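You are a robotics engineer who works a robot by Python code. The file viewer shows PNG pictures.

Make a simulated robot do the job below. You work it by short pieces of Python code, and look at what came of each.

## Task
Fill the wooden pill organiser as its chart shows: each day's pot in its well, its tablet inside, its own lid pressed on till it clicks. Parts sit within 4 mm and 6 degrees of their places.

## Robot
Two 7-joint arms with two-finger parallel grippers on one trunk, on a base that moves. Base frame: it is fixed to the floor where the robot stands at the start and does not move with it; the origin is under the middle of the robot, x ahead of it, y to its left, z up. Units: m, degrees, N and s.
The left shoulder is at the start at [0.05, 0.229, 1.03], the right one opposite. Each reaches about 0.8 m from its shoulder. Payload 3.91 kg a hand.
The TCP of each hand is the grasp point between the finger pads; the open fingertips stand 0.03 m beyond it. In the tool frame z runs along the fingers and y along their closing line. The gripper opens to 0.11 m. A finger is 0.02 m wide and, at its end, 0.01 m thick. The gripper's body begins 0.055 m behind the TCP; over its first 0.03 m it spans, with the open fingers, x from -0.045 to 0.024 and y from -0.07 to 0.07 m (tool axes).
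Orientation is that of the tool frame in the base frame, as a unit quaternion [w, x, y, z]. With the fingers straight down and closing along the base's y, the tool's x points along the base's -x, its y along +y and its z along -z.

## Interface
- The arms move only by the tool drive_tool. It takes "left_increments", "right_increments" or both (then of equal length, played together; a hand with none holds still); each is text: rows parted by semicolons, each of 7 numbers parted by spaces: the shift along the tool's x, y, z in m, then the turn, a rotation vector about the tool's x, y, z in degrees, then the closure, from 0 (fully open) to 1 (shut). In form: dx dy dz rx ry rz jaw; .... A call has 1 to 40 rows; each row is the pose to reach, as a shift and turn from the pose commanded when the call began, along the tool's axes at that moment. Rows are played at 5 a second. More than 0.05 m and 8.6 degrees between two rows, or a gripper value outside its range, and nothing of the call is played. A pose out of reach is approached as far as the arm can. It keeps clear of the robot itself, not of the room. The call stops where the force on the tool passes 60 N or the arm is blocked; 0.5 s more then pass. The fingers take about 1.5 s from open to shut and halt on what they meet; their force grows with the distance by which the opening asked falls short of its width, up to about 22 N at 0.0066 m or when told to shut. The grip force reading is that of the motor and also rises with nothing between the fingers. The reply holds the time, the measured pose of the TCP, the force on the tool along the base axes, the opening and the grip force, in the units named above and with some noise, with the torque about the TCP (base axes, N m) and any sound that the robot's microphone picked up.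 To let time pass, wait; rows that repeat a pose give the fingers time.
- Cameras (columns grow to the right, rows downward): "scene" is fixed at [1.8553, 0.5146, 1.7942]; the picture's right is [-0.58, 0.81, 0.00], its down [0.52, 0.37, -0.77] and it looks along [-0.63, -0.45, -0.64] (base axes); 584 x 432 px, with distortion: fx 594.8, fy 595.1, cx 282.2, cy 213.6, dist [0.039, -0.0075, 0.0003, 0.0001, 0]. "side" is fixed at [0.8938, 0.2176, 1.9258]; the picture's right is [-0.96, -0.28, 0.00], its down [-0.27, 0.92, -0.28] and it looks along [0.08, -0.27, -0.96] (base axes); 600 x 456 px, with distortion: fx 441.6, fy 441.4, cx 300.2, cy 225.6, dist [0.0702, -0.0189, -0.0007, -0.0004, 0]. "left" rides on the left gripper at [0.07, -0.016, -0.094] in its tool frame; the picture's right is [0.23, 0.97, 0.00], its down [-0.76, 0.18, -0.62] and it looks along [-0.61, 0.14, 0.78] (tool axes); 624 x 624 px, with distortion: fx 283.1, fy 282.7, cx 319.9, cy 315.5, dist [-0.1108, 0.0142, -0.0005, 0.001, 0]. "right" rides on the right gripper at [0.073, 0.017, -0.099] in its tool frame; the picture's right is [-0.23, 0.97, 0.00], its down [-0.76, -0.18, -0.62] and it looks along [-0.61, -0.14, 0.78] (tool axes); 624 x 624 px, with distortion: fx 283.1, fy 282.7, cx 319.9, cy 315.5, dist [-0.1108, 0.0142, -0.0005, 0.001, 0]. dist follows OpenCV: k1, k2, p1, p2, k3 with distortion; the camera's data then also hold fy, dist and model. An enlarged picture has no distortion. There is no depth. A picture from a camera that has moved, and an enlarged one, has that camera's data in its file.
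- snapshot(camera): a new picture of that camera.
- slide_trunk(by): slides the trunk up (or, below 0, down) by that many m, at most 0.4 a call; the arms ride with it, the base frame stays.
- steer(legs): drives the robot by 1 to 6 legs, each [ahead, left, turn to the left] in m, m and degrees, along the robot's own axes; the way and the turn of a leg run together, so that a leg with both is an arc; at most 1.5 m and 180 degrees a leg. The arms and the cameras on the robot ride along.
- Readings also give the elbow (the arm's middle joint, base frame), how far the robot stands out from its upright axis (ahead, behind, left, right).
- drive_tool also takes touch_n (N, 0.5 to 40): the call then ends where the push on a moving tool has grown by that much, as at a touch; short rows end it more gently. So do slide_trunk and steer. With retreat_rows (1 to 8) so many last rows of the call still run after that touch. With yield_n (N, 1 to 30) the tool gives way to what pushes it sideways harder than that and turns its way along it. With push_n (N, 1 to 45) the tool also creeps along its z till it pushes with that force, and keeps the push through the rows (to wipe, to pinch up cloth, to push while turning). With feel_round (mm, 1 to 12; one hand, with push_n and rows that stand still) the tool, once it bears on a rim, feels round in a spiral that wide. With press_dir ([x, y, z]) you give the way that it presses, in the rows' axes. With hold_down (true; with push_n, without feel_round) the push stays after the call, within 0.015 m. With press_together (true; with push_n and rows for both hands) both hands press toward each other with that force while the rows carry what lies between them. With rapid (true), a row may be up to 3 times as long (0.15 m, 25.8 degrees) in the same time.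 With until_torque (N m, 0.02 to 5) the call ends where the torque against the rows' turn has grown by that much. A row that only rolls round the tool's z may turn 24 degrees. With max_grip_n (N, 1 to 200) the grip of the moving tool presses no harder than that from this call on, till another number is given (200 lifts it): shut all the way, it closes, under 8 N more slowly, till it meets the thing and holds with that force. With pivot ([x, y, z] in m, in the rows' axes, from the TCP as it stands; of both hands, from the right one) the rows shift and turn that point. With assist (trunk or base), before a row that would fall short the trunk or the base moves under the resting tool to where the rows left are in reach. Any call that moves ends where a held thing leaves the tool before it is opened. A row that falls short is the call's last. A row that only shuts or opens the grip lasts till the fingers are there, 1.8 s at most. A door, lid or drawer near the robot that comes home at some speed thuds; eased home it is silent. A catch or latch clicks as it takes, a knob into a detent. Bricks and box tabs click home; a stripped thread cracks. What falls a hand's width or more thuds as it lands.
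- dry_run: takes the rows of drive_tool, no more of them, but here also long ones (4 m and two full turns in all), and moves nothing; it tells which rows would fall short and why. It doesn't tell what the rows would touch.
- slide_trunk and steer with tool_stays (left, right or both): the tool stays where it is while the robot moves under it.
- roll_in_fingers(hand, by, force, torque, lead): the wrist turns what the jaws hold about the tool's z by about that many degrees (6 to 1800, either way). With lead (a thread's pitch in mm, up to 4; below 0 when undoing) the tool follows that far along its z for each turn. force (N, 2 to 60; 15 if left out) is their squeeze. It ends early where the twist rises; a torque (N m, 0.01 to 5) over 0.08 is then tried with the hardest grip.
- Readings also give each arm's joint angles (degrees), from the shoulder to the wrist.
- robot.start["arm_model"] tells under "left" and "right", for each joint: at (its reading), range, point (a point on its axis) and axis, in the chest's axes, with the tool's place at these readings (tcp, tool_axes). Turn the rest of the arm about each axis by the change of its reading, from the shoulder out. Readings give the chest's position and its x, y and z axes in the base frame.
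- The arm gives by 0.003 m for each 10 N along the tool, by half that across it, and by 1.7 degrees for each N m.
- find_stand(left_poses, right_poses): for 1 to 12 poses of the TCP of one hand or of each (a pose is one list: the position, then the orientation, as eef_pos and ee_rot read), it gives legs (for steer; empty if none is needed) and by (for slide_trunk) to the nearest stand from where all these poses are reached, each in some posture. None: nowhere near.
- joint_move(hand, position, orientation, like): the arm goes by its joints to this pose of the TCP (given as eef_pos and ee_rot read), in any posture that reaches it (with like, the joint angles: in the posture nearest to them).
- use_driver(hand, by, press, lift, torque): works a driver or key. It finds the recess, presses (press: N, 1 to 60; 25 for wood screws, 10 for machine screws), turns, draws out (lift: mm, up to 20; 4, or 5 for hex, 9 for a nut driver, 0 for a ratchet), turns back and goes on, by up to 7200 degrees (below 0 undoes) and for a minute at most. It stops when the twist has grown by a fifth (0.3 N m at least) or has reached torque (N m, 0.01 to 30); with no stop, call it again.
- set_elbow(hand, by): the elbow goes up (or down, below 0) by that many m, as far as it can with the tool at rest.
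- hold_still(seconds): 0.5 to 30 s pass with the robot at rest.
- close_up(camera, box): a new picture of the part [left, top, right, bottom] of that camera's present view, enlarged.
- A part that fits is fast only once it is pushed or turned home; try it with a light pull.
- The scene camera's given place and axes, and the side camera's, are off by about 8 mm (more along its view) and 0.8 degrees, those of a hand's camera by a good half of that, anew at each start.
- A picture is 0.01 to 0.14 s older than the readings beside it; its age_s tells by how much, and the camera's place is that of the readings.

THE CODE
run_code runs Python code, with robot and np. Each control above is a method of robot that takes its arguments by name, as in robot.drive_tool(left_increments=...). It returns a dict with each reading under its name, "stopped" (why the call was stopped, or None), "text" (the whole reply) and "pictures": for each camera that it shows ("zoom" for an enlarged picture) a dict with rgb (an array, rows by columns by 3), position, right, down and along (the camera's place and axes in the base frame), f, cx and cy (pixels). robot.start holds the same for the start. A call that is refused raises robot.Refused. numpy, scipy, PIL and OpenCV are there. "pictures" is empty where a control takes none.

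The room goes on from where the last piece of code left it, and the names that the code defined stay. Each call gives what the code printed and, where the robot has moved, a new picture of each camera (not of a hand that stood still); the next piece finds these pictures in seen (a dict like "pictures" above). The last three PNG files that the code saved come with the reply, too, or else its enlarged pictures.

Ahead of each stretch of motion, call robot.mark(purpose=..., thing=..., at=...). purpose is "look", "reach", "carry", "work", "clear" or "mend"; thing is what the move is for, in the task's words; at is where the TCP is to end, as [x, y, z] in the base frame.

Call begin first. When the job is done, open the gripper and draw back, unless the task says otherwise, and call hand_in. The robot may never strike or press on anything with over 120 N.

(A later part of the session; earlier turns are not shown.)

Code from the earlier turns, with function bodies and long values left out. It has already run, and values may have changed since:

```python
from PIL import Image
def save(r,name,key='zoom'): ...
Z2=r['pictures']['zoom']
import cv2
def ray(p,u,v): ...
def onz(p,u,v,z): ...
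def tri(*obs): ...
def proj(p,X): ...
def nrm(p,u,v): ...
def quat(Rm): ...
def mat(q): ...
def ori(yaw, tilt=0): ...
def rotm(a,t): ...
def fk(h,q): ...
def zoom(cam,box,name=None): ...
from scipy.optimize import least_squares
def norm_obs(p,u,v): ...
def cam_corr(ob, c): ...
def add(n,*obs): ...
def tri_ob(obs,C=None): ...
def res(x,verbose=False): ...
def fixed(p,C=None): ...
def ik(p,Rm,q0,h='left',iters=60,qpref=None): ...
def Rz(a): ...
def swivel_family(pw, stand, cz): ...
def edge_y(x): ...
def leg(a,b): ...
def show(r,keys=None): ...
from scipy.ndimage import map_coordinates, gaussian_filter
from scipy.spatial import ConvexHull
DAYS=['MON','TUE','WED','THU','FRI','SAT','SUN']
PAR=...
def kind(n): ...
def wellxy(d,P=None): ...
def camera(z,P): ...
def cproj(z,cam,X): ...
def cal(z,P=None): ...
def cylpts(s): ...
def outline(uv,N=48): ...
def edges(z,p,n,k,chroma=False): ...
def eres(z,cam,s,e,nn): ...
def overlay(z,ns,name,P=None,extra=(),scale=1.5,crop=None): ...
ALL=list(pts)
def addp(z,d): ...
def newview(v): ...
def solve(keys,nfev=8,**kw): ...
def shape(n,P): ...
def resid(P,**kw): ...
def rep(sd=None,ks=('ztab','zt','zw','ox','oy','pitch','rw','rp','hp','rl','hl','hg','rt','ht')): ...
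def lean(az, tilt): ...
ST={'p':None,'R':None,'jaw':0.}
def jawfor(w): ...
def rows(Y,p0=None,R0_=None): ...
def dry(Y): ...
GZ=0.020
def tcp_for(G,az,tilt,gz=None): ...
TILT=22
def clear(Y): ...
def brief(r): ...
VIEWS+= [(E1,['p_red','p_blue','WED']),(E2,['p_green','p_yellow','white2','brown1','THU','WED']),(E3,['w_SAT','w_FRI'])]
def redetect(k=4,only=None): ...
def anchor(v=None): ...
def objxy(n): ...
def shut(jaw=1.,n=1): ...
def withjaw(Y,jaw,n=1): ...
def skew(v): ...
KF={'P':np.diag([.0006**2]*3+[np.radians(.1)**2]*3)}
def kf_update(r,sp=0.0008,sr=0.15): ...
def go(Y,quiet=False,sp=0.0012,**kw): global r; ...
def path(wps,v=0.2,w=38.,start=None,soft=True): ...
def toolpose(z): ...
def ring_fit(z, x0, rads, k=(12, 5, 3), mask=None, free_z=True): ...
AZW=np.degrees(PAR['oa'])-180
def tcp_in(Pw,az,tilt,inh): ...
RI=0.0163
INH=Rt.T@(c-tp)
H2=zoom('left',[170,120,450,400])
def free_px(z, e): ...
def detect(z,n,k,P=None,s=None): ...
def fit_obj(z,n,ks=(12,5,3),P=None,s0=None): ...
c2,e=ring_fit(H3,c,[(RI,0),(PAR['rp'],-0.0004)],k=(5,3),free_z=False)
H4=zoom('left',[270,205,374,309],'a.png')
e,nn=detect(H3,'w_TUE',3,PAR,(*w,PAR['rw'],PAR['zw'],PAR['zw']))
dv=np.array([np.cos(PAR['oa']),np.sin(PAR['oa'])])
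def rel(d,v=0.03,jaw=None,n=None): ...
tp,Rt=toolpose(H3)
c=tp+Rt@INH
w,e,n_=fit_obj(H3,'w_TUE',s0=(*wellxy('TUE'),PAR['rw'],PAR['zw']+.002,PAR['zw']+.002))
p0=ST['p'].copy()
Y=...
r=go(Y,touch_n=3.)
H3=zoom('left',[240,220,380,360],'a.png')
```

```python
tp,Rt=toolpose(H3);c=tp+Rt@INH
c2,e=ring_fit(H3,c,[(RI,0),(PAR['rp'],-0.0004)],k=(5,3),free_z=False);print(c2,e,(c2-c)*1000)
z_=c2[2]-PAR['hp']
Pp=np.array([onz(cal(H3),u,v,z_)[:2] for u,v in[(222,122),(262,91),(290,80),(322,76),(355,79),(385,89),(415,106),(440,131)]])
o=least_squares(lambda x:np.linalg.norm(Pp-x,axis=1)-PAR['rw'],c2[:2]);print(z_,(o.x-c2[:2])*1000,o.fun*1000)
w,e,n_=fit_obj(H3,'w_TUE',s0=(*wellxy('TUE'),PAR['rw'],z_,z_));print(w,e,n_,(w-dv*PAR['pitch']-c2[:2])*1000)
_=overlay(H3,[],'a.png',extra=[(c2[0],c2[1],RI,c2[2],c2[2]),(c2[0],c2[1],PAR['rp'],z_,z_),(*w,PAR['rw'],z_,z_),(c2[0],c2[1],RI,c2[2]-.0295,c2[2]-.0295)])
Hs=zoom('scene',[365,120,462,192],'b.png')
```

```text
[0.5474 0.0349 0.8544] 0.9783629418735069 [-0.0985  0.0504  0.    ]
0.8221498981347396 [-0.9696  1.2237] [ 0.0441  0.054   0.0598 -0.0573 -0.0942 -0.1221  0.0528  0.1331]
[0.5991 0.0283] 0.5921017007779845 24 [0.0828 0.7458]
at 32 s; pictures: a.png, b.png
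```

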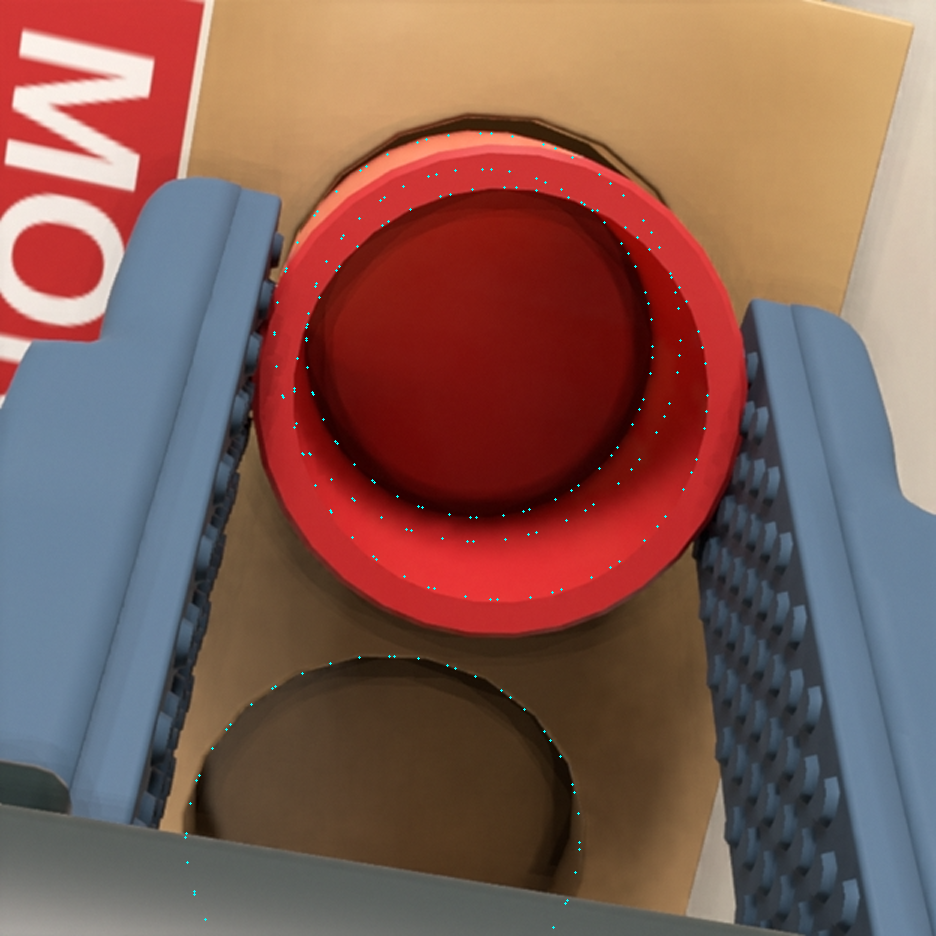

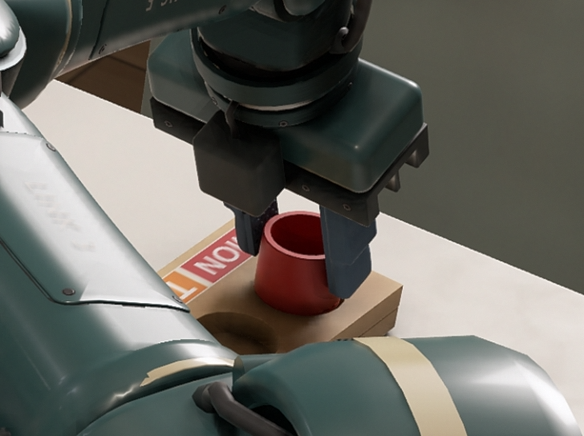

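```python
p0=ST['p'].copy()
Y=np.array([np.r_[p0+[-0.0007,0.0009,-d],ST['az'],ST['tilt'],1] for d in (0.0,0.002,0.005,0.008,0.010,0.012,0.013)])
r=go(Y,touch_n=4.)
print(np.array(r['left_eef_pos'])-p0)
H3=zoom('left',[240,220,380,360],'a.png');print(toolpose(H3)[0]-p0)
Hs=zoom('scene',[365,120,462,192],'b.png')
```

```text
t=33.2 stop=stopped in row 3 (left hand): the force on the tool changed by as much as was asked; the commanded pose now lies on the row's line, as far along as the tool got pos=[0.5552, 0.0332, 0.8683] err_mm=[-0.6 -2.6 12.7] err_deg=[ 0.08 -0.17  0.18] F=[1.1, 0.6, -0.7] T=[0.01, -0.01, 0.0] w=0.0381 gf=22.3
   q=[91.5, 17.9, -106.5, 65.2, -80.7, 54.4, -2.4] elbow=[0.9176, 0.0126, 1.1126] chest=[0.9901, 0.4724, 1.1112] left joints allow a turn about the tool's z of: [170.0, -180.0] stopped in row 3 (left hand): the force on the tool changed by as much as was asked; the commanded pose now lies on the row's line, as far along as the tool got
[-0.0013 -0.0017 -0.0003]
[-0.0026  0.0003  0.0005]
at 33 s; pictures: scene, side, a.png, b.png
```

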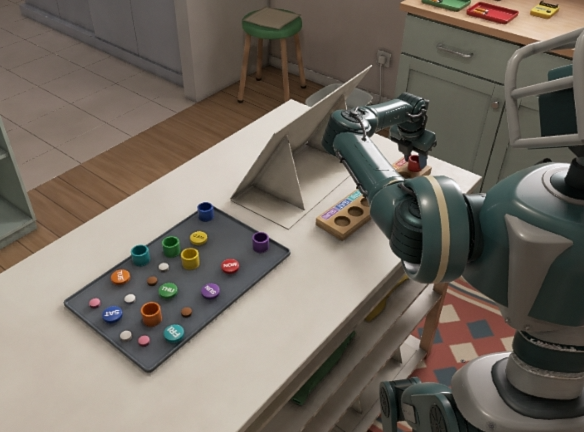

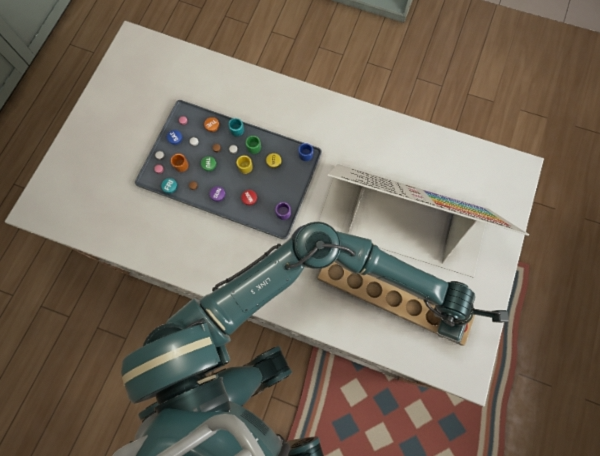

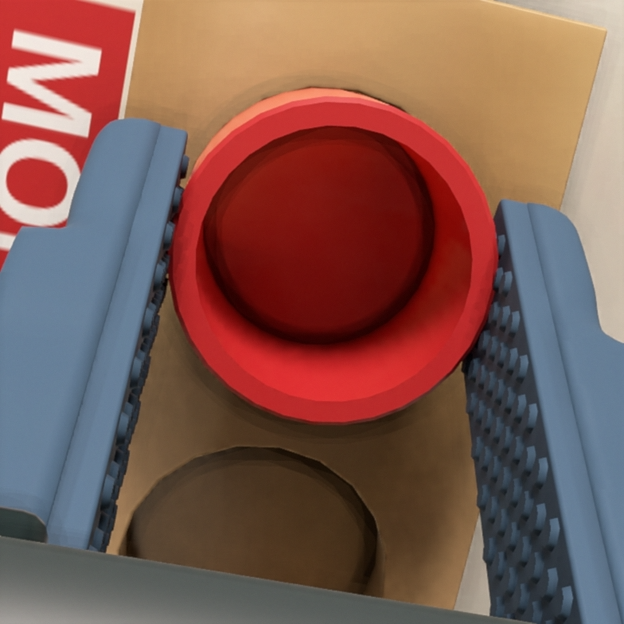

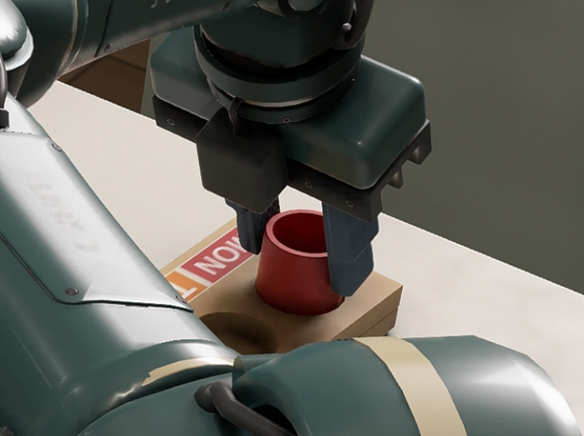

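```python
def down_t(): return [float(x) for x in ST['R'].T@np.array([0,0,-1.])]
def resync(z=None):
    ST['p']=np.array(r['left_eef_pos'],float)
    if z is not None: ST['p']=(ST['p']+toolpose(z)[0])/2
    KF['P']=np.diag([.001**2]*3+[np.radians(.15)**2]*3)
p0=np.array(r['left_eef_pos'])
r=robot.drive_tool(left_increments='0 0 0 0 0 0 1; 0 0 0 0 0 0 1',push_n=8,feel_round=2,press_dir=down_t())
brief(r);print(np.array(r['left_eef_pos'])-p0)
H3=zoom('left',[240,220,380,360],'a.png');print(toolpose(H3)[0]-p0)
Hs=zoom('scene',[365,120,462,192],'b.png')
```

```text
t=37.8 stop=stopped in row 2 (left hand): it sank and bears again, or is held from two sides; the commanded pose is now the measured one pos=[0.5559, 0.0367, 0.8611] err_mm=[ 0.7  3.5 -7.2] err_deg=[ 0.02  0.07 -0.06] F=[1.9, -0.5, 2.2] T=[0.06, -0.06, 0.0] w=0.0381 gf=21.8
   q=[90.7, 17.8, -106.7, 65.4, -81.5, 53.4, -1.9] elbow=[0.9173, 0.0124, 1.1096] chest=[0.9903, 0.4726, 1.1111] left joints allow a turn about the tool's z of: [170.0, -180.0] the left tool went since the first touch: [0.0003, 0.0021, -0.0079] stopped in row 2 (left hand): it sank and bears again, or is held from two sides; the commanded pose is now the measured one
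[ 0.0007  0.0035 -0.0072]
[ 0.0014  0.0031 -0.0075]
at 38 s; pictures: scene, left, side, a.png, b.png
```

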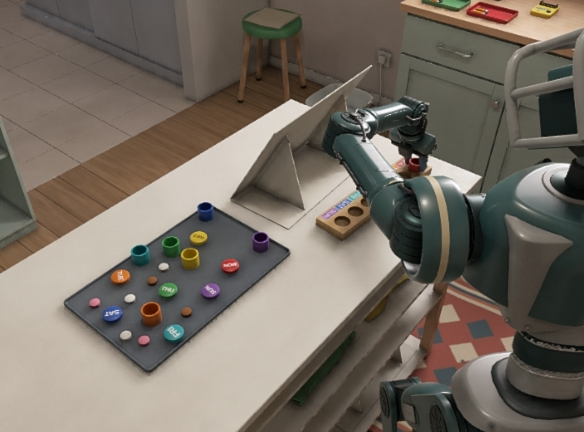

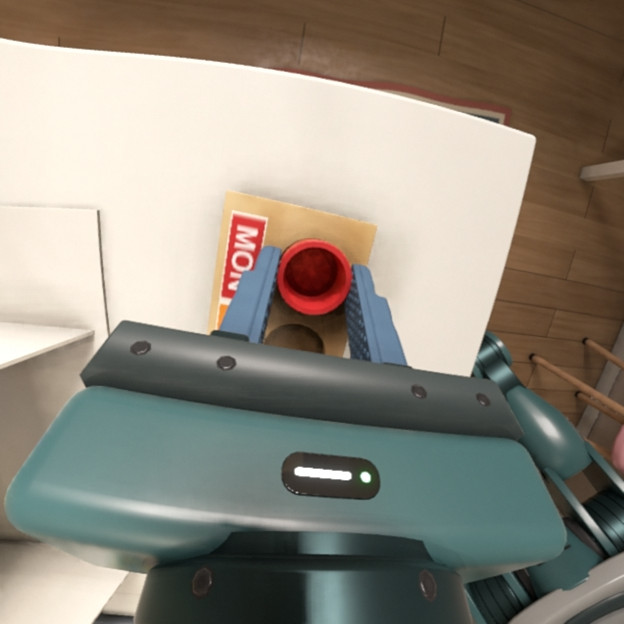

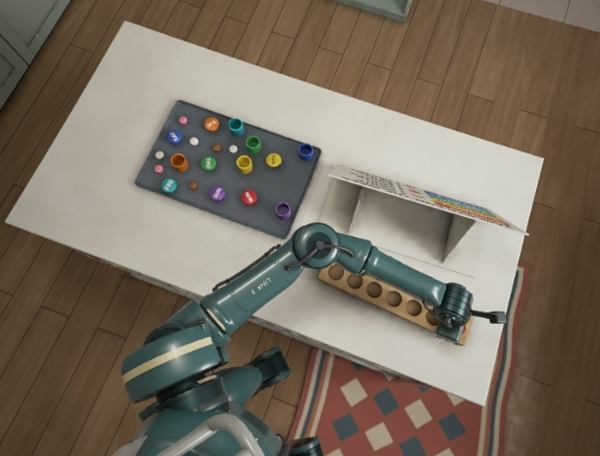

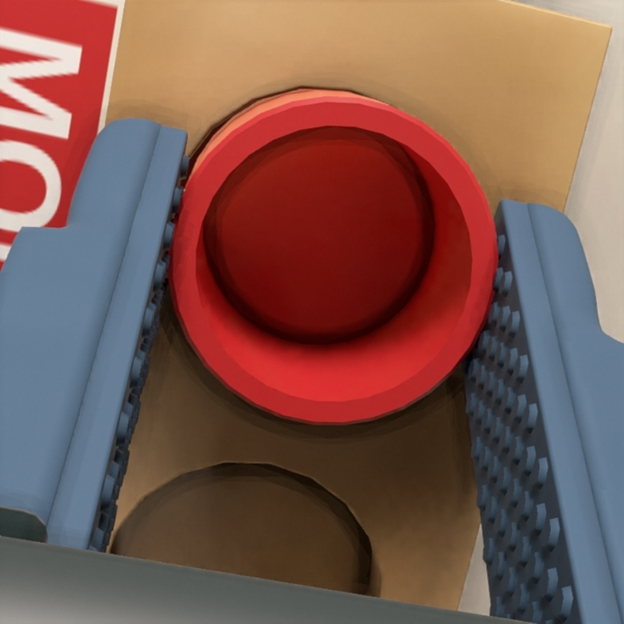

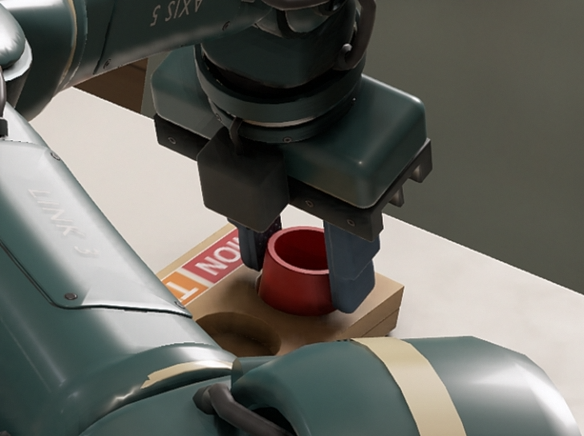

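```python
resync(H3)
def org_check(cam,box,ds):
    z=zoom(cam,box);return z,{d:np.round((fit_obj(z,'w_'+d,(5,3))[0]-wellxy(d))*1000,2) for d in ds}
z,o=org_check('side',[305,150,535,360],['THU','FRI','SAT']);print(o)
print({d:np.round((fit_obj(Z2,'w_'+d,(5,3))[0]-wellxy(d))*1000,2) for d in ['THU','FRI','SAT']})
tp,Rt=toolpose(H3);c=tp+Rt@INH;print('pot rim',c, 'vs well',wellxy('MON'))
def nb(n,skip=()):
    for m in ALL:
        if m==n or m in skip: continue
        d=objxy(m)-objxy(n)
        if np.linalg.norm(d)<0.085: print('  ',m,round(np.linalg.norm(d)*1000),round(np.degrees(np.arctan2(d[1],d[0]))))
GONE={'p_red'}
def fgap(n,az,tilt,w,gz=GZ):
    # least room between the open fingers and the other parts
    L=np.array([np.cos(np.radians(az)),np.sin(np.radians(az))]);Yv=np.array([-L[1],L[0]]);best=(9,None)
    for m in ALL:
        if m==n or m in GONE: continue
        d=objxy(m)-objxy(n);a,b=d@L,abs(d@Yv);s=shape(m,PAR)
        lo=-0.012-(0.03*np.tan(np.radians(tilt)) if kind(m)=='p' else 0)
        da=max(lo-a,a-0.014,0);db=max(w/2-b,b-(w/2+0.011+(0.004 if kind(m)=='p' else 0)),0)
        best=min(best,(round(float(np.hypot(da,db)-s[2]),4),m))
    return best
for n in ['p_orange','p_yellow','p_green','p_teal','p_blue','p_purple']:
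    print(n,objxy(n),[(az,fgap(n,az,TILT,.054)) for az in(-60,-75,-90,-105,-120)])
```

```text
{'THU': array([0.12, 0.25]), 'FRI': array([-0.  ,  0.19]), 'SAT': array([0.08, 0.18])}
{'THU': array([ 0.01, -0.01]), 'FRI': array([-0.08,  0.04]), 'SAT': array([-0.02,  0.02])}
pot rim [0.5474 0.0379 0.8456] vs well [0.5454 0.0351]
p_orange [ 1.3395 -0.1775] [(-60, (0.0107, 'pink2')), (-75, (0.0091, 'pink2')), (-90, (0.0113, 'pink2')), (-105, (0.0159, 'white3')), (-120, (0.0147, 'white3'))]
p_yellow [ 1.1705 -0.224 ] [(-60, (0.0197, 'p_green')), (-75, (0.02, 'WED')), (-90, (0.0165, 'white2')), (-105, (0.0109, 'white2')), (-120, (0.0121, 'white2'))]
p_green [ 1.1666 -0.2876] [(-60, (0.0076, 'white2')), (-75, (0.007, 'white2')), (-90, (0.0071, 'white2')), (-105, (0.0088, 'p_teal')), (-120, (0.0109, 'p_teal'))]
p_teal [ 1.2286 -0.3248] [(-60, (0.0107, 'TUE')), (-75, (0.0097, 'p_green')), (-90, (0.0045, 'p_green')), (-105, (0.0082, 'p_green')), (-120, (0.0109, 'p_green'))]
p_blue [ 1.0224 -0.3079] [(-60, (0.0329, 'WED')), (-75, (0.0311, 'WED')), (-90, (0.0328, 'WED')), (-105, (0.0387, 'WED')), (-120, (0.0473, 'WED'))]
p_purple [ 1.0313 -0.127 ] [(-60, (0.0426, 'MON')), (-75, (0.0397, 'MON')), (-90, (0.0413, 'MON')), (-105, (0.0412, 'MON')), (-120, (0.0405, 'MON'))]
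at 38 s; pictures: 082_zoom.png
```

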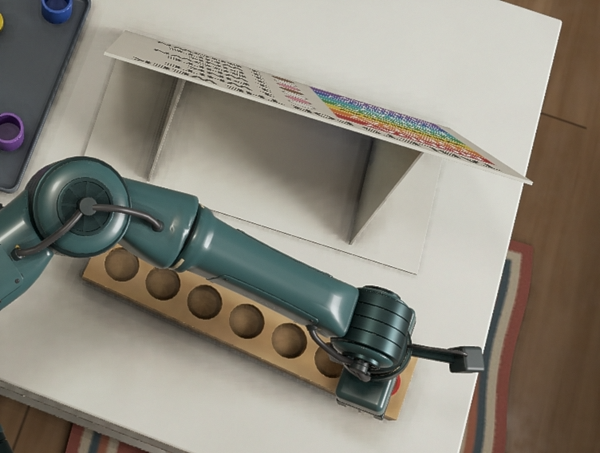

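```python
JO=jawfor(.054)
def to_pre(n,az,tilt,G,h,jaw_open,jaw_rel,rise=0.035,via=None):
    p=ST['p'];a0,t0=ST['az'],ST['tilt']
    pre=tcp_for(G+[0,0,h],az,tilt)
    st=(p,a0,t0,jaw_rel)
    wps=[(p+[0,0,rise],a0,t0,jaw_rel,.1)]
    zc=0.925
    if p[0]<0.80: wps.append((np.array([p[0]+0.08,p[1]-0.008,zc]),a0+3,t0,jaw_rel))
    vx=np.array([0.97,-0.03,zc]) if pre[0]>1.1 else np.array([0.985,-0.055,zc])
    fr=np.linalg.norm(vx[:2]-p[:2]);fr=fr/(fr+np.linalg.norm(pre[:2]-vx[:2]))
    wps.append((vx,a0+(az-a0)*min(fr,.55),t0+(tilt-t0)*fr,jaw_open))
    if via: wps+=via
    d=pre[:2]-vx[:2];d=d/np.linalg.norm(d)
    wps+=[(pre+np.r_[-d*0.025,0.018],az-3,tilt,jaw_open),(pre,az,tilt,jaw_open,.07)]
    return np.vstack([np.r_[p,a0,t0,jaw_rel],path(wps,v=0.24,start=st)])
def potG(n): return np.r_[objxy(n),PAR['zt']+PAR['hp']-0.003]
AZ=-100
Y=to_pre('p_orange',AZ,TILT,potG('p_orange'),0.035,JO,JO);print(len(Y),clear(Y),dry(Y))
robot.mark(purpose='clear',thing="Monday's pot",at=list(map(float,ST['p']+[0,0,.035])))
r=go(Y[:1],quiet=True)
robot.mark(purpose='reach',thing="Tuesday's pot",at=list(map(float,tcp_for(potG('p_orange'),AZ,TILT))))
r=go(Y[1:])
NV=[7]
def look(box=(170,130,450,410)):
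    z=zoom('left',box);z['vid']=NV[0];newview(NV[0]);NV[0]+=1;return z
E4=look();print(toolpose(E4)[0]-ST['p'])
w,e,n_=fit_obj(E4,'p_orange');print((w-objxy('p_orange'))*1000,e,n_)
_=overlay(E4,ALL,'a.png')
```

```text
28 0.06829168258264307 every row is in reach
t=44.0 stop=None pos=[1.3409, -0.1709, 0.8839] err_mm=[ 0.1 -0.8 -3.7] err_deg=[0.11 0.54 0.06] F=[-0.5, 0.4, 0.3] T=[-0.02, 0.0, -0.01] w=0.0544 gf=0.1
   q=[112.7, 132.7, -101.1, 92.7, -104.7, 74.4, 0.8] elbow=[1.3903, 0.1954, 1.0318] chest=[0.9904, 0.4723, 1.1108] left joints allow a turn about the tool's z of: [170.0, -190.0]
[ 0.0001 -0.0006 -0.0011]
[-0.1916 -1.6185] 0.19884250400954073 42
at 44 s; pictures: scene, left, side, a.png
```

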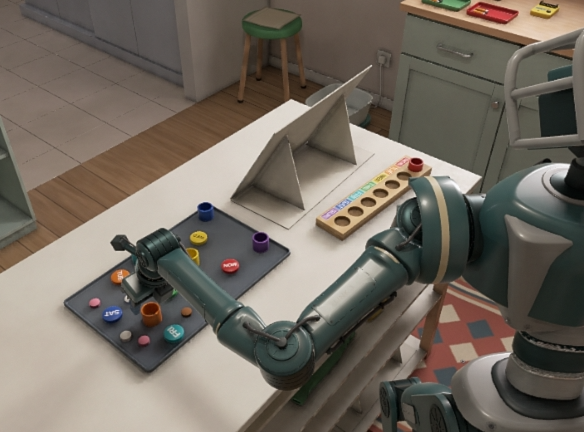

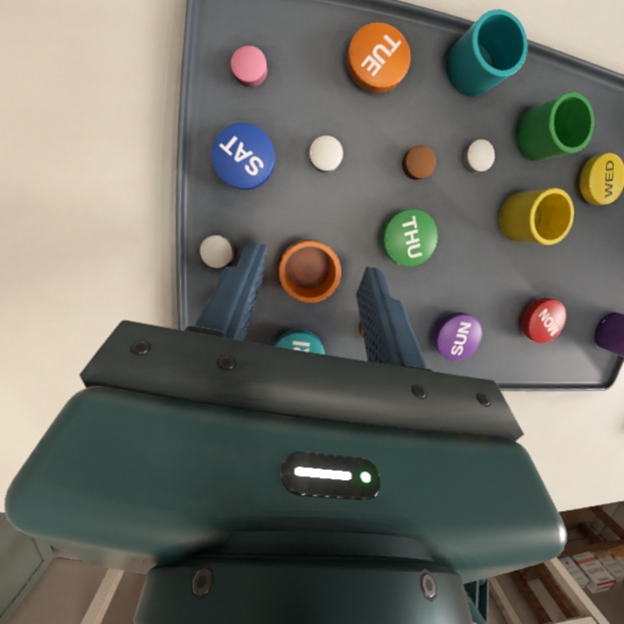

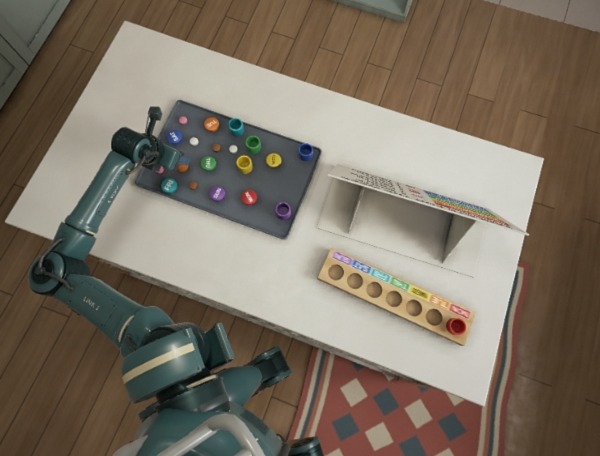

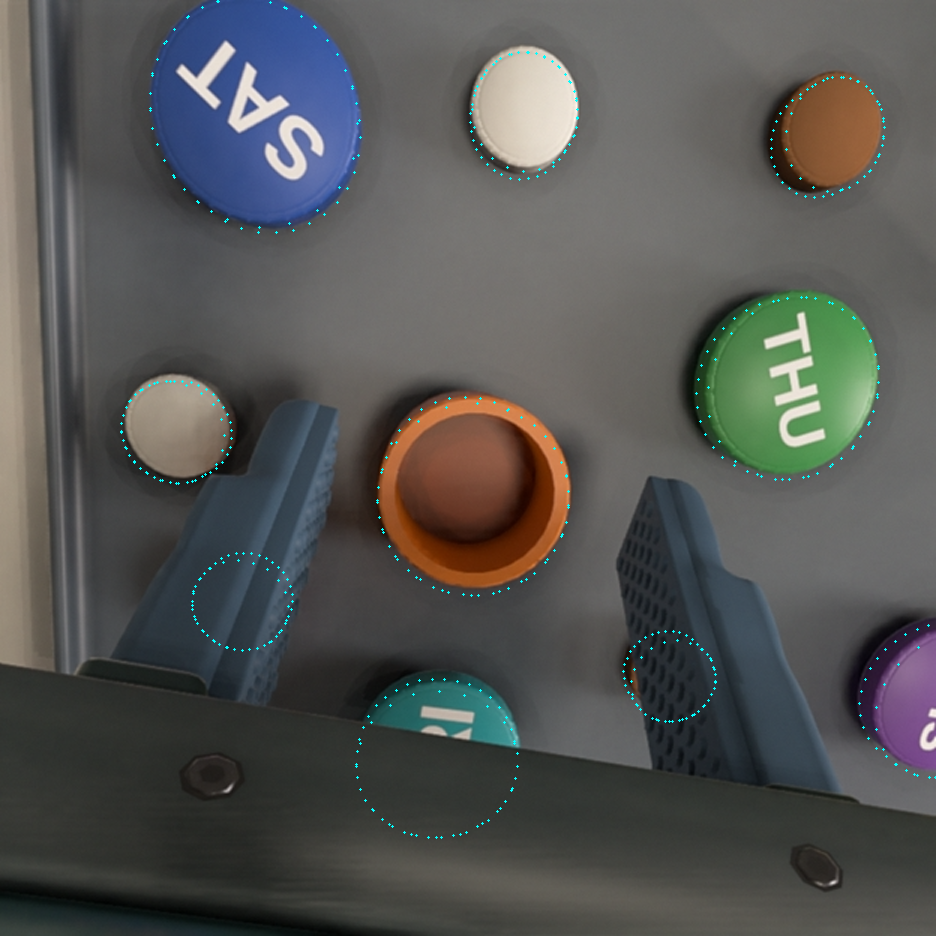

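```python
E5=zoom('left',[200,0,440,240]);E5['vid']=E4['vid']
E6=zoom('left',[404,0,624,260]);E6['vid']=E4['vid']
H3['vid']=NV[0];newview(NV[0]);NV[0]+=1
new=[(E4,['p_orange','THU','white1','brown1','white3']),(E5,['pink1','TUE','SAT','white1']),(E6,['p_teal','p_green','p_yellow','white2']),(H2,['w_TUE']),(H3,['w_TUE'])]
VIEWS+=new
redetect(10,[z for z,_ in new]);sd=solve(list(PAR),2,usePO=False);redetect(3,[z for z,_ in new]);sd=solve(list(PAR),2,usePO=False);rep(sd)
print([ (v,np.round([PAR[f'v{v}.{i}']*1000 for i in range(6)],2)) for v in (1,2,3,5,7,8)])
w,e,n_=fit_obj(E4,'p_orange');print((w-objxy('p_orange'))*1000,e,n_)
def grip(G,az,tilt,jaw_open,gz=None,v=0.06,**kw):
    Y=path([(tcp_for(G,az,tilt,gz),az,tilt,jaw_open)],v=v)
    return go(withjaw(Y,1.),sp=0.0009,**kw)
r=grip(potG('p_orange'),AZ,TILT,JO)
def inhand_pot(name='a.png'):
    z=look((240,220,380,360));tp,Rt=toolpose(z)
    c0=tp+Rt@np.array([0.0011,0,0.0172])
    # rim height in the hand comes from the tool height at the grip
    c0=onz(cal(z),*cproj(z,camera(z,PAR),c0)[0],PAR['zt']+PAR['hp'])
    c,e=ring_fit(z,c0,[(RI,0),(PAR['rp'],-0.0004)],k=(16,8,4,3),free_z=False)
    if name: overlay(z,[],name,extra=[(c[0],c[1],RI,c[2],c[2]),(c[0],c[1],PAR['rp'],c[2]-PAR['hp'],c[2]),(c[0],c[1],RI,c[2]-.0295,c[2]-.0295)])
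    inh=Rt.T@(c-tp);print('in hand',inh,e);return inh
INH=inhand_pot()
```

```text
cost 720.8324760125371 5846 1
cost 543.5620555733371 5795 1
{'ztab': (798.26, 1.28), 'zt': (804.59, 0.8), 'zw': (824.14, 0.77), 'ox': (545.78, 0.51), 'oy': (35.42, 0.44), 'pitch': (52.12, 0.06), 'rw': (20.2, 0.04), 'rp': (19.39, 0.04), 'hp': (32.26, 0.14), 'rl': (19.79, 0.06), 'hl': (13.01, 0.17), 'hg': (4.7, 0.19), 'rt': (10.85, 0.04), 'ht': (8.0, 0.16)} oa -8.171553363333862
side [ 5.2995  1.0493 -0.7382] [-0.4676 -0.2358  0.4694] [1.6465 1.4813 1.0898]
scene [ 4.9079 10.1248 16.0384] [ 0.333  -0.1545  0.1461] [1.5037 1.7266 1.4957]
left [  2.7463   3.6616 -15.7952] [-0.119  -0.2045  0.073 ] [0.3261 0.3873 0.6794]
[(1, array([ 0.28,  0.73, -0.16,  1.92,  0.65,  0.58])), (2, array([-0.27,  0.12,  0.45,  0.55,  1.15,  1.48])), (3, array([ 0.23, -0.09,  0.53, -0.15,  0.81,  0.15])), (5, array([-0.34, -0.11, -0.17, -0.24,  0.65, -0.06])), (7, array([ 0.43,  0.83,  0.98,  0.26,  0.66, -1.56])), (8, array([ 0., -0.,  0., -0., -0., -0.]))]
[-0.074  -0.0324] 0.2897907751255957 42
t=46.3 stop=None pos=[1.3413, -0.1705, 0.8537] err_mm=[ 0.5 -0.1  1.3] err_deg=[-0.19 -0.15  0.2 ] F=[0.3, -0.1, -0.7] T=[-0.02, 0.01, 0.01] w=0.0371 gf=21.7
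   q=[114.7, 133.7, -106.7, 92.1, -107.1, 70.2, 0.7] elbow=[1.3895, 0.199, 1.0233] chest=[0.9907, 0.4727, 1.1127] left joints allow a turn about the tool's z of: [170.0, -190.0]
in hand [0.0011 0.0006 0.0195] 0.6830138411594362
at 46 s; pictures: scene, left, side, a.png
```

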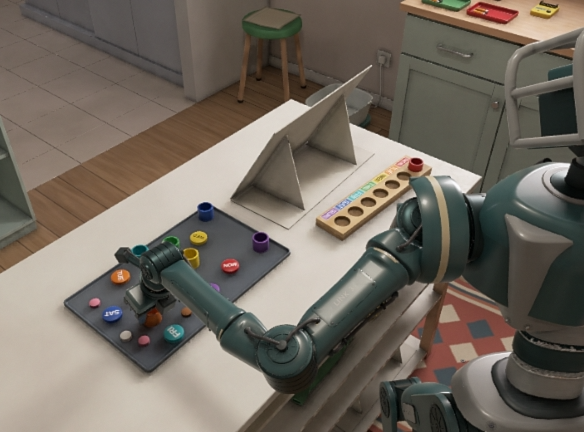

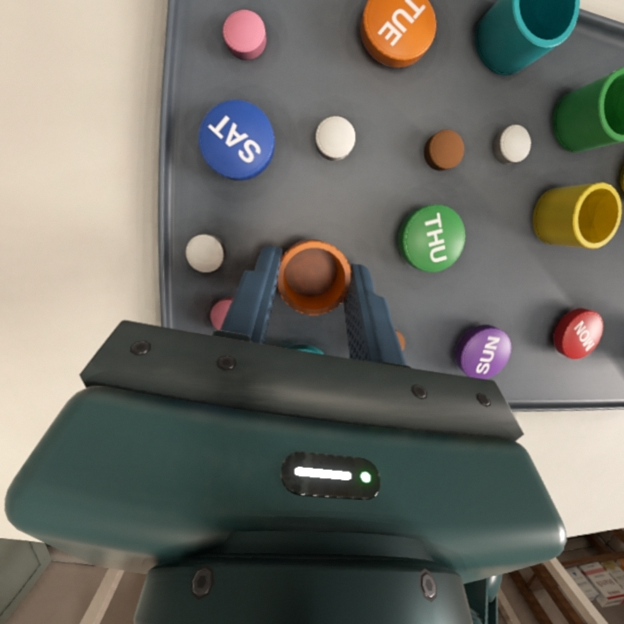

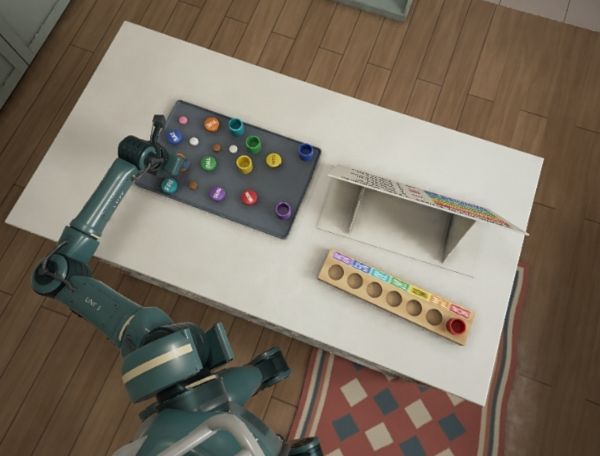

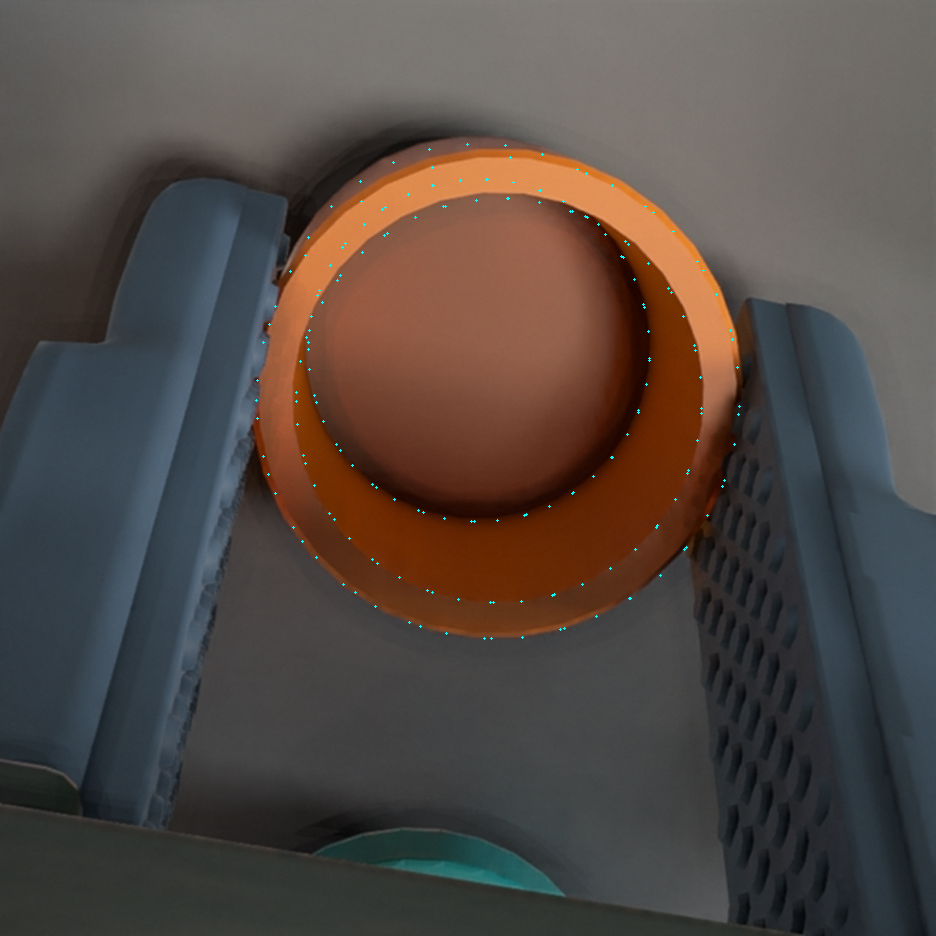

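```python
def ring_fit(z,x0,rads,k=(12,5,3),free_z=True,sz=0.003):
    cam=camera(z,PAR);x=np.array(x0,float)
    for i,kk in enumerate(k):
        E=[]
        for rr,dz in rads:
            p,nn=outline(cproj(z,cam,cylpts((x[0],x[1],rr,x[2]+dz,x[2]+dz))),90);e,nn=edges(z,p,nn,kk);E.append((rr,dz,e,nn))
        def f(y):
            zz=y[2] if free_z and i>0 else x0[2]
            return np.concatenate([eres(z,cam,(y[0],y[1],rr,zz+dz,zz+dz),e,nn) for rr,dz,e,nn in E]+[[(y[2]-x0[2])/sz]])
        s=least_squares(f,x,loss='cauchy',f_scale=max(1.,kk/4),x_scale=1e-3,diff_step=1e-5);x=s.x
    return x,float(np.median(np.abs(s.fun)))
def pot_in_hand(z,guess,k=(14,8,5,3)):
    tp,Rt=toolpose(z);c,e=ring_fit(z,tp+Rt@guess,[(RI,0),(PAR['rp'],-0.0005)],k=k)
    return Rt.T@(c-tp),c,e
print('red (seated view)',pot_in_hand(H3,np.array([.003,.0003,.0176])))
z=look((240,220,380,360));INH,c,e=pot_in_hand(z,INH);print(INH,c,e)
def carry(dst,az1=None,tilt1=None,lift=0.05,last=0.025):
    p=ST['p'];a0,t0=ST['az'],ST['tilt'];az1=AZW if az1 is None else az1;tilt1=t0 if tilt1 is None else tilt1
    zc=0.925;wps=[(p+[0,0,lift],a0,t0,1,.12)]
    vx=np.array([0.98,-0.04,zc]) if p[0]>1.1 else np.array([1.0,-0.06,zc])
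    fr=np.linalg.norm(vx[:2]-p[:2]);fr=fr/(fr+np.linalg.norm(dst[:2]-vx[:2]))
    wps.append((vx,a0+(az1-a0)*max(fr,.45),t0+(tilt1-t0)*fr,1))
    if dst[0]<0.76: wps.append((np.array([dst[0]+0.13,dst[1]-0.015,zc]),az1+(a0-az1)*0.08,tilt1,1))
    wps+=[(dst+[0.022,-0.003,last],az1,tilt1,1),(dst,az1,tilt1,1,.06)]
    return path(wps,v=0.24)
AZW=np.degrees(PAR['oa'])-180
dv=np.array([np.cos(PAR['oa']),np.sin(PAR['oa'])])
WB=np.array([0.0010,0.0012])   # wells as the hand finds them, less the model
def pot_hover(d): return tcp_in(np.r_[wellxy(d)+WB,PAR['zw']+PAR['hp']+0.006],AZW,TILT,INH)
hov=pot_hover('TUE');Y=carry(hov);print(len(Y),clear(Y),dry(Y))
robot.mark(purpose='carry',thing="Tuesday's pot",at=list(map(float,hov-[0,0,0.017])))
r=go(Y)
def well_offset(d,name='a.png'):
    global INH
    z=look((220,160,420,360));INH2,c,e=pot_in_hand(z,INH,k=(5,3,3));tp,Rt=toolpose(z)
    zw=PAR['zw']+0.0005+(tp[2]-ST['p'][2])*0.7
    i=DAYS.index(d);nx=DAYS[i+1]
    w,e2,n_=fit_obj(z,'w_'+nx,(14,6,3),s0=(*wellxy(nx),PAR['rw'],zw,zw))
    bot=c[:2]+(Rt@lean(AZW,TILT).T@[0,0,-PAR['hp']])[:2]*0
    off=w-dv*PAR['pitch']-bot
    print('slip',(INH2-INH)*1000,'offset mm',off*1000,'height',(c[2]-PAR['hp']-zw)*1000,e,e2,n_,'cam-track',(tp-ST['p'])*1000)
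    overlay(z,[],name,extra=[(c[0],c[1],RI,c[2],c[2]),(*w,PAR['rw'],zw,zw),(*(w-dv*PAR['pitch']),PAR['rw'],zw,zw)])
    return off,c[2]-PAR['hp']-zw,z
off,hh,z=well_offset('TUE')
```

```text
red (seated view) (array([0.0032, 0.0003, 0.017 ]), array([0.5474, 0.0379, 0.8462]), 0.7081665192104083)
[0.0024 0.0002 0.0178] [ 1.3389 -0.1789  0.8389] 0.5326814488496012
29 0.06083879601758897 every row is in reach
t=52.4 stop=None pos=[0.6073, 0.028, 0.8788] err_mm=[0.2 0.3 0.8] err_deg=[-0.14  0.2   0.14] F=[0.1, -0.6, -0.2] T=[-0.02, 0.0, 0.01] w=0.0371 gf=22.0
   q=[95.3, 28.0, -109.2, 80.4, -83.8, 52.4, 3.3] elbow=[0.9652, -0.0152, 1.1317] chest=[0.9906, 0.4715, 1.1125] left joints allow a turn about the tool's z of: [170.0, -170.0]
slip [-0.3184  0.0508  0.6987] offset mm [ 0.8549 -1.2834] height 5.114388303091744 0.5847590470911825 0.4754735452311536 24 cam-track [-1.116   0.712   0.1152]
at 52 s; pictures: scene, left, side, a.png
```

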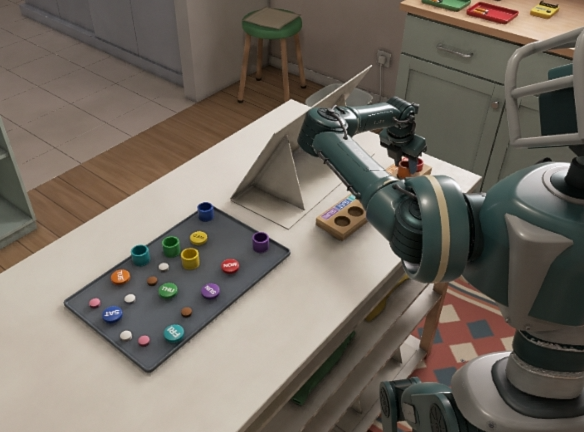

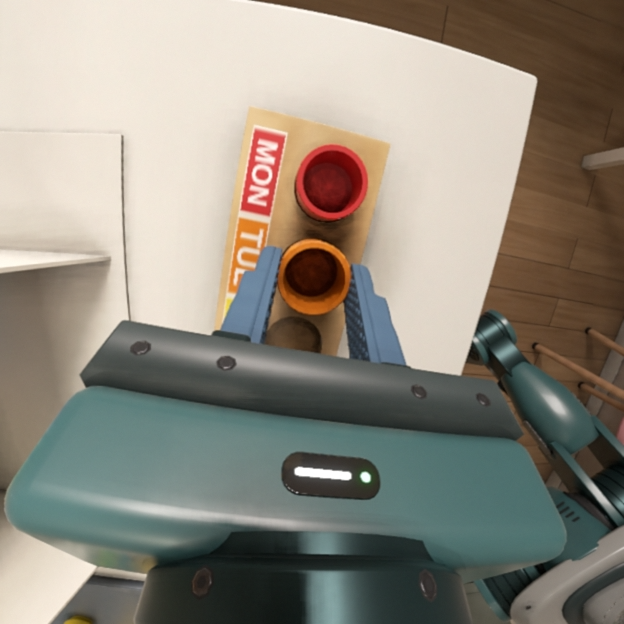

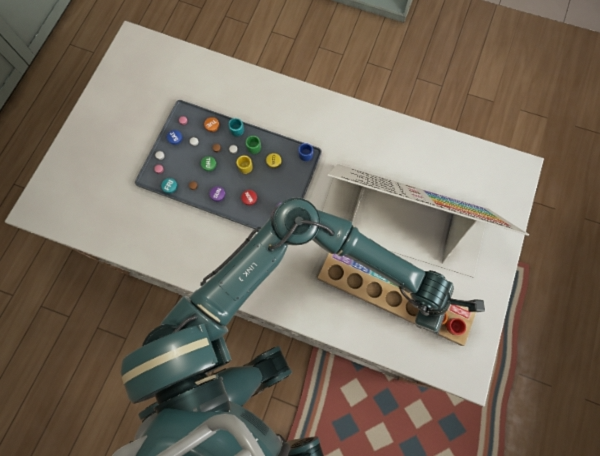

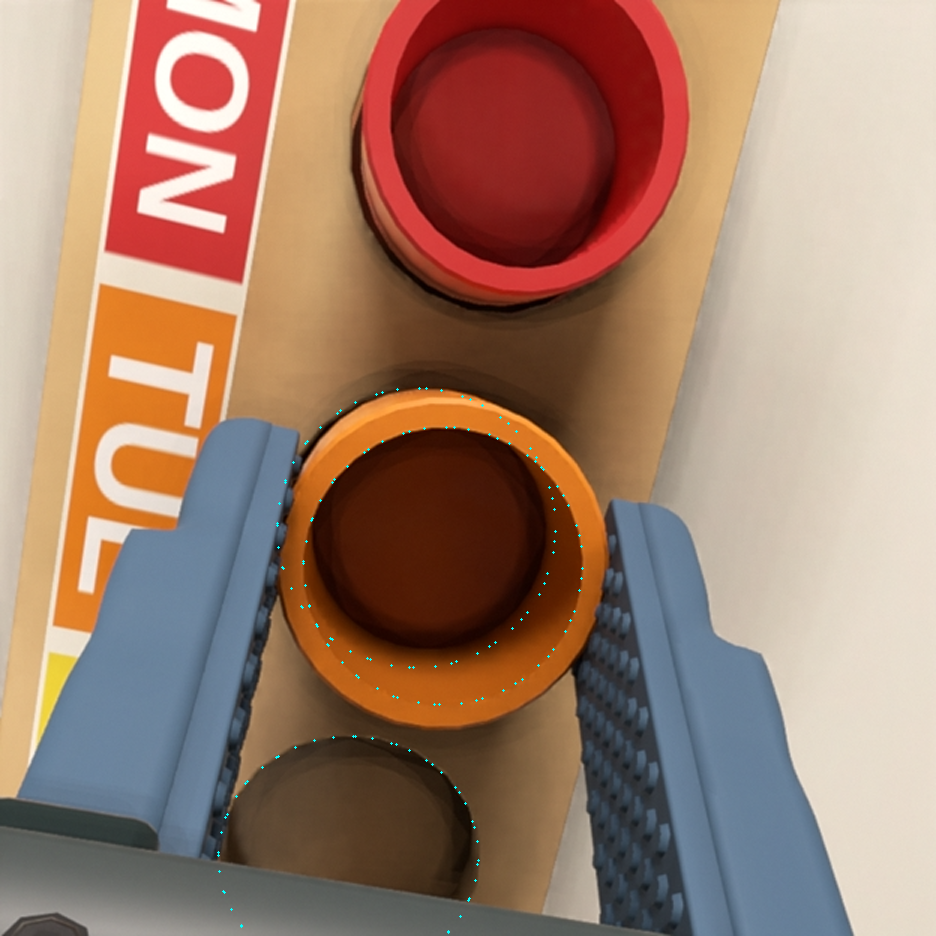

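```python
def edges_out(z,p,n,k):
    # dark inside, brighter outside
    g=gaussian_filter(z['rgb'].astype(np.float32).mean(-1),0.8);g=np.log(g+15)
    t=np.arange(-k-1,k+1.01,0.25);q=p[:,None]+n[:,None]*t[None,:,None]
    v=map_coordinates(g,[q[...,1],q[...,0]],order=1,mode='nearest');m=v[:,4:]-v[:,:-4];tt=t[2:-2];j=m.argmax(1)
    ok=(j>1)&(j<len(tt)-2)&(m.max(1)>0.03);e=p+n*tt[j][:,None];Hh,Ww=g.shape
    ok&=(e[:,0]>2)&(e[:,0]<Ww-3)&(e[:,1]>2)&(e[:,1]<Hh-3)
    return e[ok],n[ok]
def in_hull(uv,p,m=0):
    eq=ConvexHull(uv).equations;return (p@eq[:,:2].T+eq[:,2]).max(1)<m
def finger_boxes(z,w):
    tp,Rt=toolpose(z);cam=camera(z,PAR)
    return [cproj(z,cam,tp+np.array([(x,s*y,zz) for x in(-.011,.011) for y in(w/2-.001,w/2+t) for zz,t2 in((za,0),(zb,0))])@Rt.T) for s in(-1,1) for za,zb,t in((.031,-.06,.011),(.008,-.06,.016))]
def org_fit(z,d,occl,x0=None,ks=(10,5,3),w=0.038):
    # centre of well d and height of the wood, from all visible well edges
    cam=camera(z,PAR);i=DAYS.index(d);x=np.array(x0 if x0 is not None else np.r_[wellxy(d)+WB,PAR['zw']+.0005]);z0=x[2]
    hulls=[cproj(z,cam,cylpts(s)) for s in occl]+finger_boxes(z,w)
    for k in ks:
        E=[]
        for j in range(max(0,i-2),min(7,i+2)):
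            cj=x[:2]+dv*PAR['pitch']*(j-i);p,nn=outline(cproj(z,cam,cylpts((*cj,PAR['rw'],x[2],x[2]))),90)
            m=free_px(z,p)
            for h in hulls: m&=~in_hull(h,p,1.5)
            if m.sum()>2:
                e,n2=edges_out(z,p[m],nn[m],k)
                if len(e): E.append((j,e,n2))
        f=lambda y: np.concatenate([eres(z,cam,(*(y[:2]+dv*PAR['pitch']*(j-i)),PAR['rw'],y[2],y[2]),e,n2) for j,e,n2 in E]+[[(y[2]-z0)/.0007]])
        s=least_squares(f,x,loss='cauchy',f_scale=max(1,k/4),x_scale=1e-3,diff_step=1e-5);x=s.x
    return x,float(np.median(np.abs(s.fun))),{DAYS[j]:len(e) for j,e,_ in E},E
ZRIM=0.8455
def well_offset(d,z=None,name='a.png'):
    z=z or look((220,160,420,360));INH2,c,e=pot_in_hand(z,INH,k=(5,3,3));tp,Rt=toolpose(z);i=DAYS.index(d)
    occ=[(c[0],c[1],PAR['rp'],c[2]-PAR['hp'],c[2])]+[(*(wellxy(q)+WB),PAR['rp']-.0004,PAR['zw']+.002,ZRIM) for q in DAYS[:i]]
    x,e2,cnt,E=org_fit(z,d,occ)
    off=x[:2]-c[:2];hh=c[2]-PAR['hp']-x[2]
    print('slip',np.round((INH2-INH)*1000,1),'offset mm',np.round(off*1000,2),'height',round(hh*1000,1),'res',round(e,2),round(e2,2),cnt,'well-model',np.round((x-np.r_[wellxy(d),PAR['zw']])*1000,1),'cam-track',np.round((tp-ST['p'])*1000,1))
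    im=overlay(z,[],None,extra=[(c[0],c[1],RI,c[2],c[2])]+[(*(x[:2]+dv*PAR['pitch']*j),PAR['rw'],x[2],x[2]) for j in(-1,0,1)])
    for j,e_,_ in E:
        for a in e_: cv2.circle(im,(int((a[0]+.5)*1.5),int((a[1]+.5)*1.5)),1,(255,0,255),-1)
    if name: Image.fromarray(im).save(name)
    return off,hh,z
off,hh,z=well_offset('TUE',z)
```

```text
slip [-0.3  0.1  0.7] offset mm [ 0.95 -0.95] height 5.3 res 0.58 0.72 {'MON': 35, 'TUE': 11, 'WED': 38} well-model [0.9 0.9 0.4] cam-track [-1.1  0.7  0.1]
at 52 s; pictures: a.png
```

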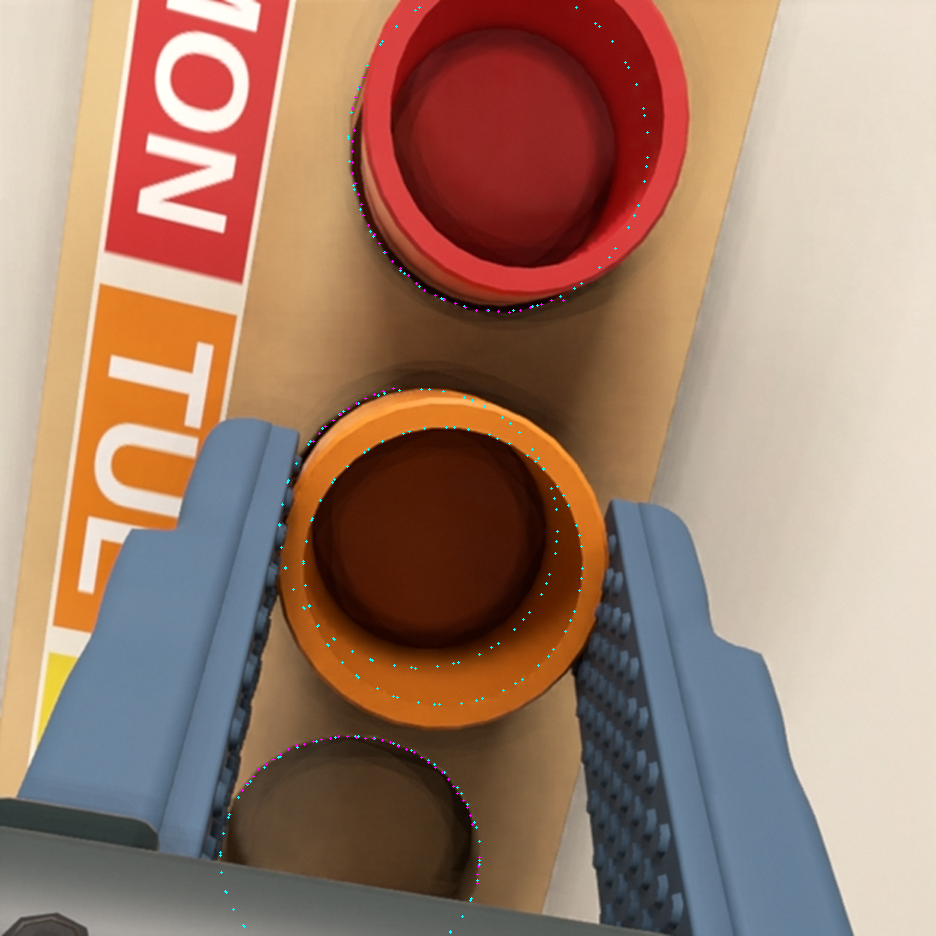

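```python
def lower_pot(d,off,hh,gain=0.8):
    global r
    p0=ST['p'].copy();o=np.r_[off*gain,0];D=hh+0.0115
    ds=[0.0015,0.0035,0.006,0.0085,0.011,D-0.002,D,D+0.0015,D+0.003]
    Y=np.array([np.r_[p0+o*min(1,(i+1)/2)-[0,0,x],ST['az'],ST['tilt'],1] for i,x in enumerate(ds)])
    r=go(Y,touch_n=4.)
    z=look((220,160,420,360));resync(z)
    o2,h2,_=well_offset(d,z);return o2,h2
o2,h2=lower_pot('TUE',off,hh)
```

```text
t=54.9 stop=stopped in row 9 (left hand): the force on the tool changed by as much as was asked; the commanded pose now lies on the row's line, as far along as the tool got pos=[0.6088, 0.0286, 0.8626] err_mm=[0.9 1.7 4.1] err_deg=[-0.14  0.2   0.14] F=[1.2, -0.4, 0.0] T=[0.02, 0.0, 0.01] w=0.0371 gf=22.0
   q=[93.7, 27.9, -109.7, 80.2, -85.0, 50.9, 3.5] elbow=[0.9649, -0.0152, 1.1248] chest=[0.9906, 0.4715, 1.1124] left joints allow a turn about the tool's z of: [170.0, -170.0] stopped in row 9 (left hand): the force on the tool changed by as much as was asked; the commanded pose now lies on the row's line, as far along as the tool got
slip [-0.3  0.1  0.7] offset mm [-0.5 -0.2] height -10.9 res 0.56 0.98 {'MON': 30, 'TUE': 22, 'WED': 37} well-model [ 0.1  1.5 -0.4] cam-track [-1.  -0.2 -0.6]
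at 55 s; pictures: scene, left, side, a.png
```

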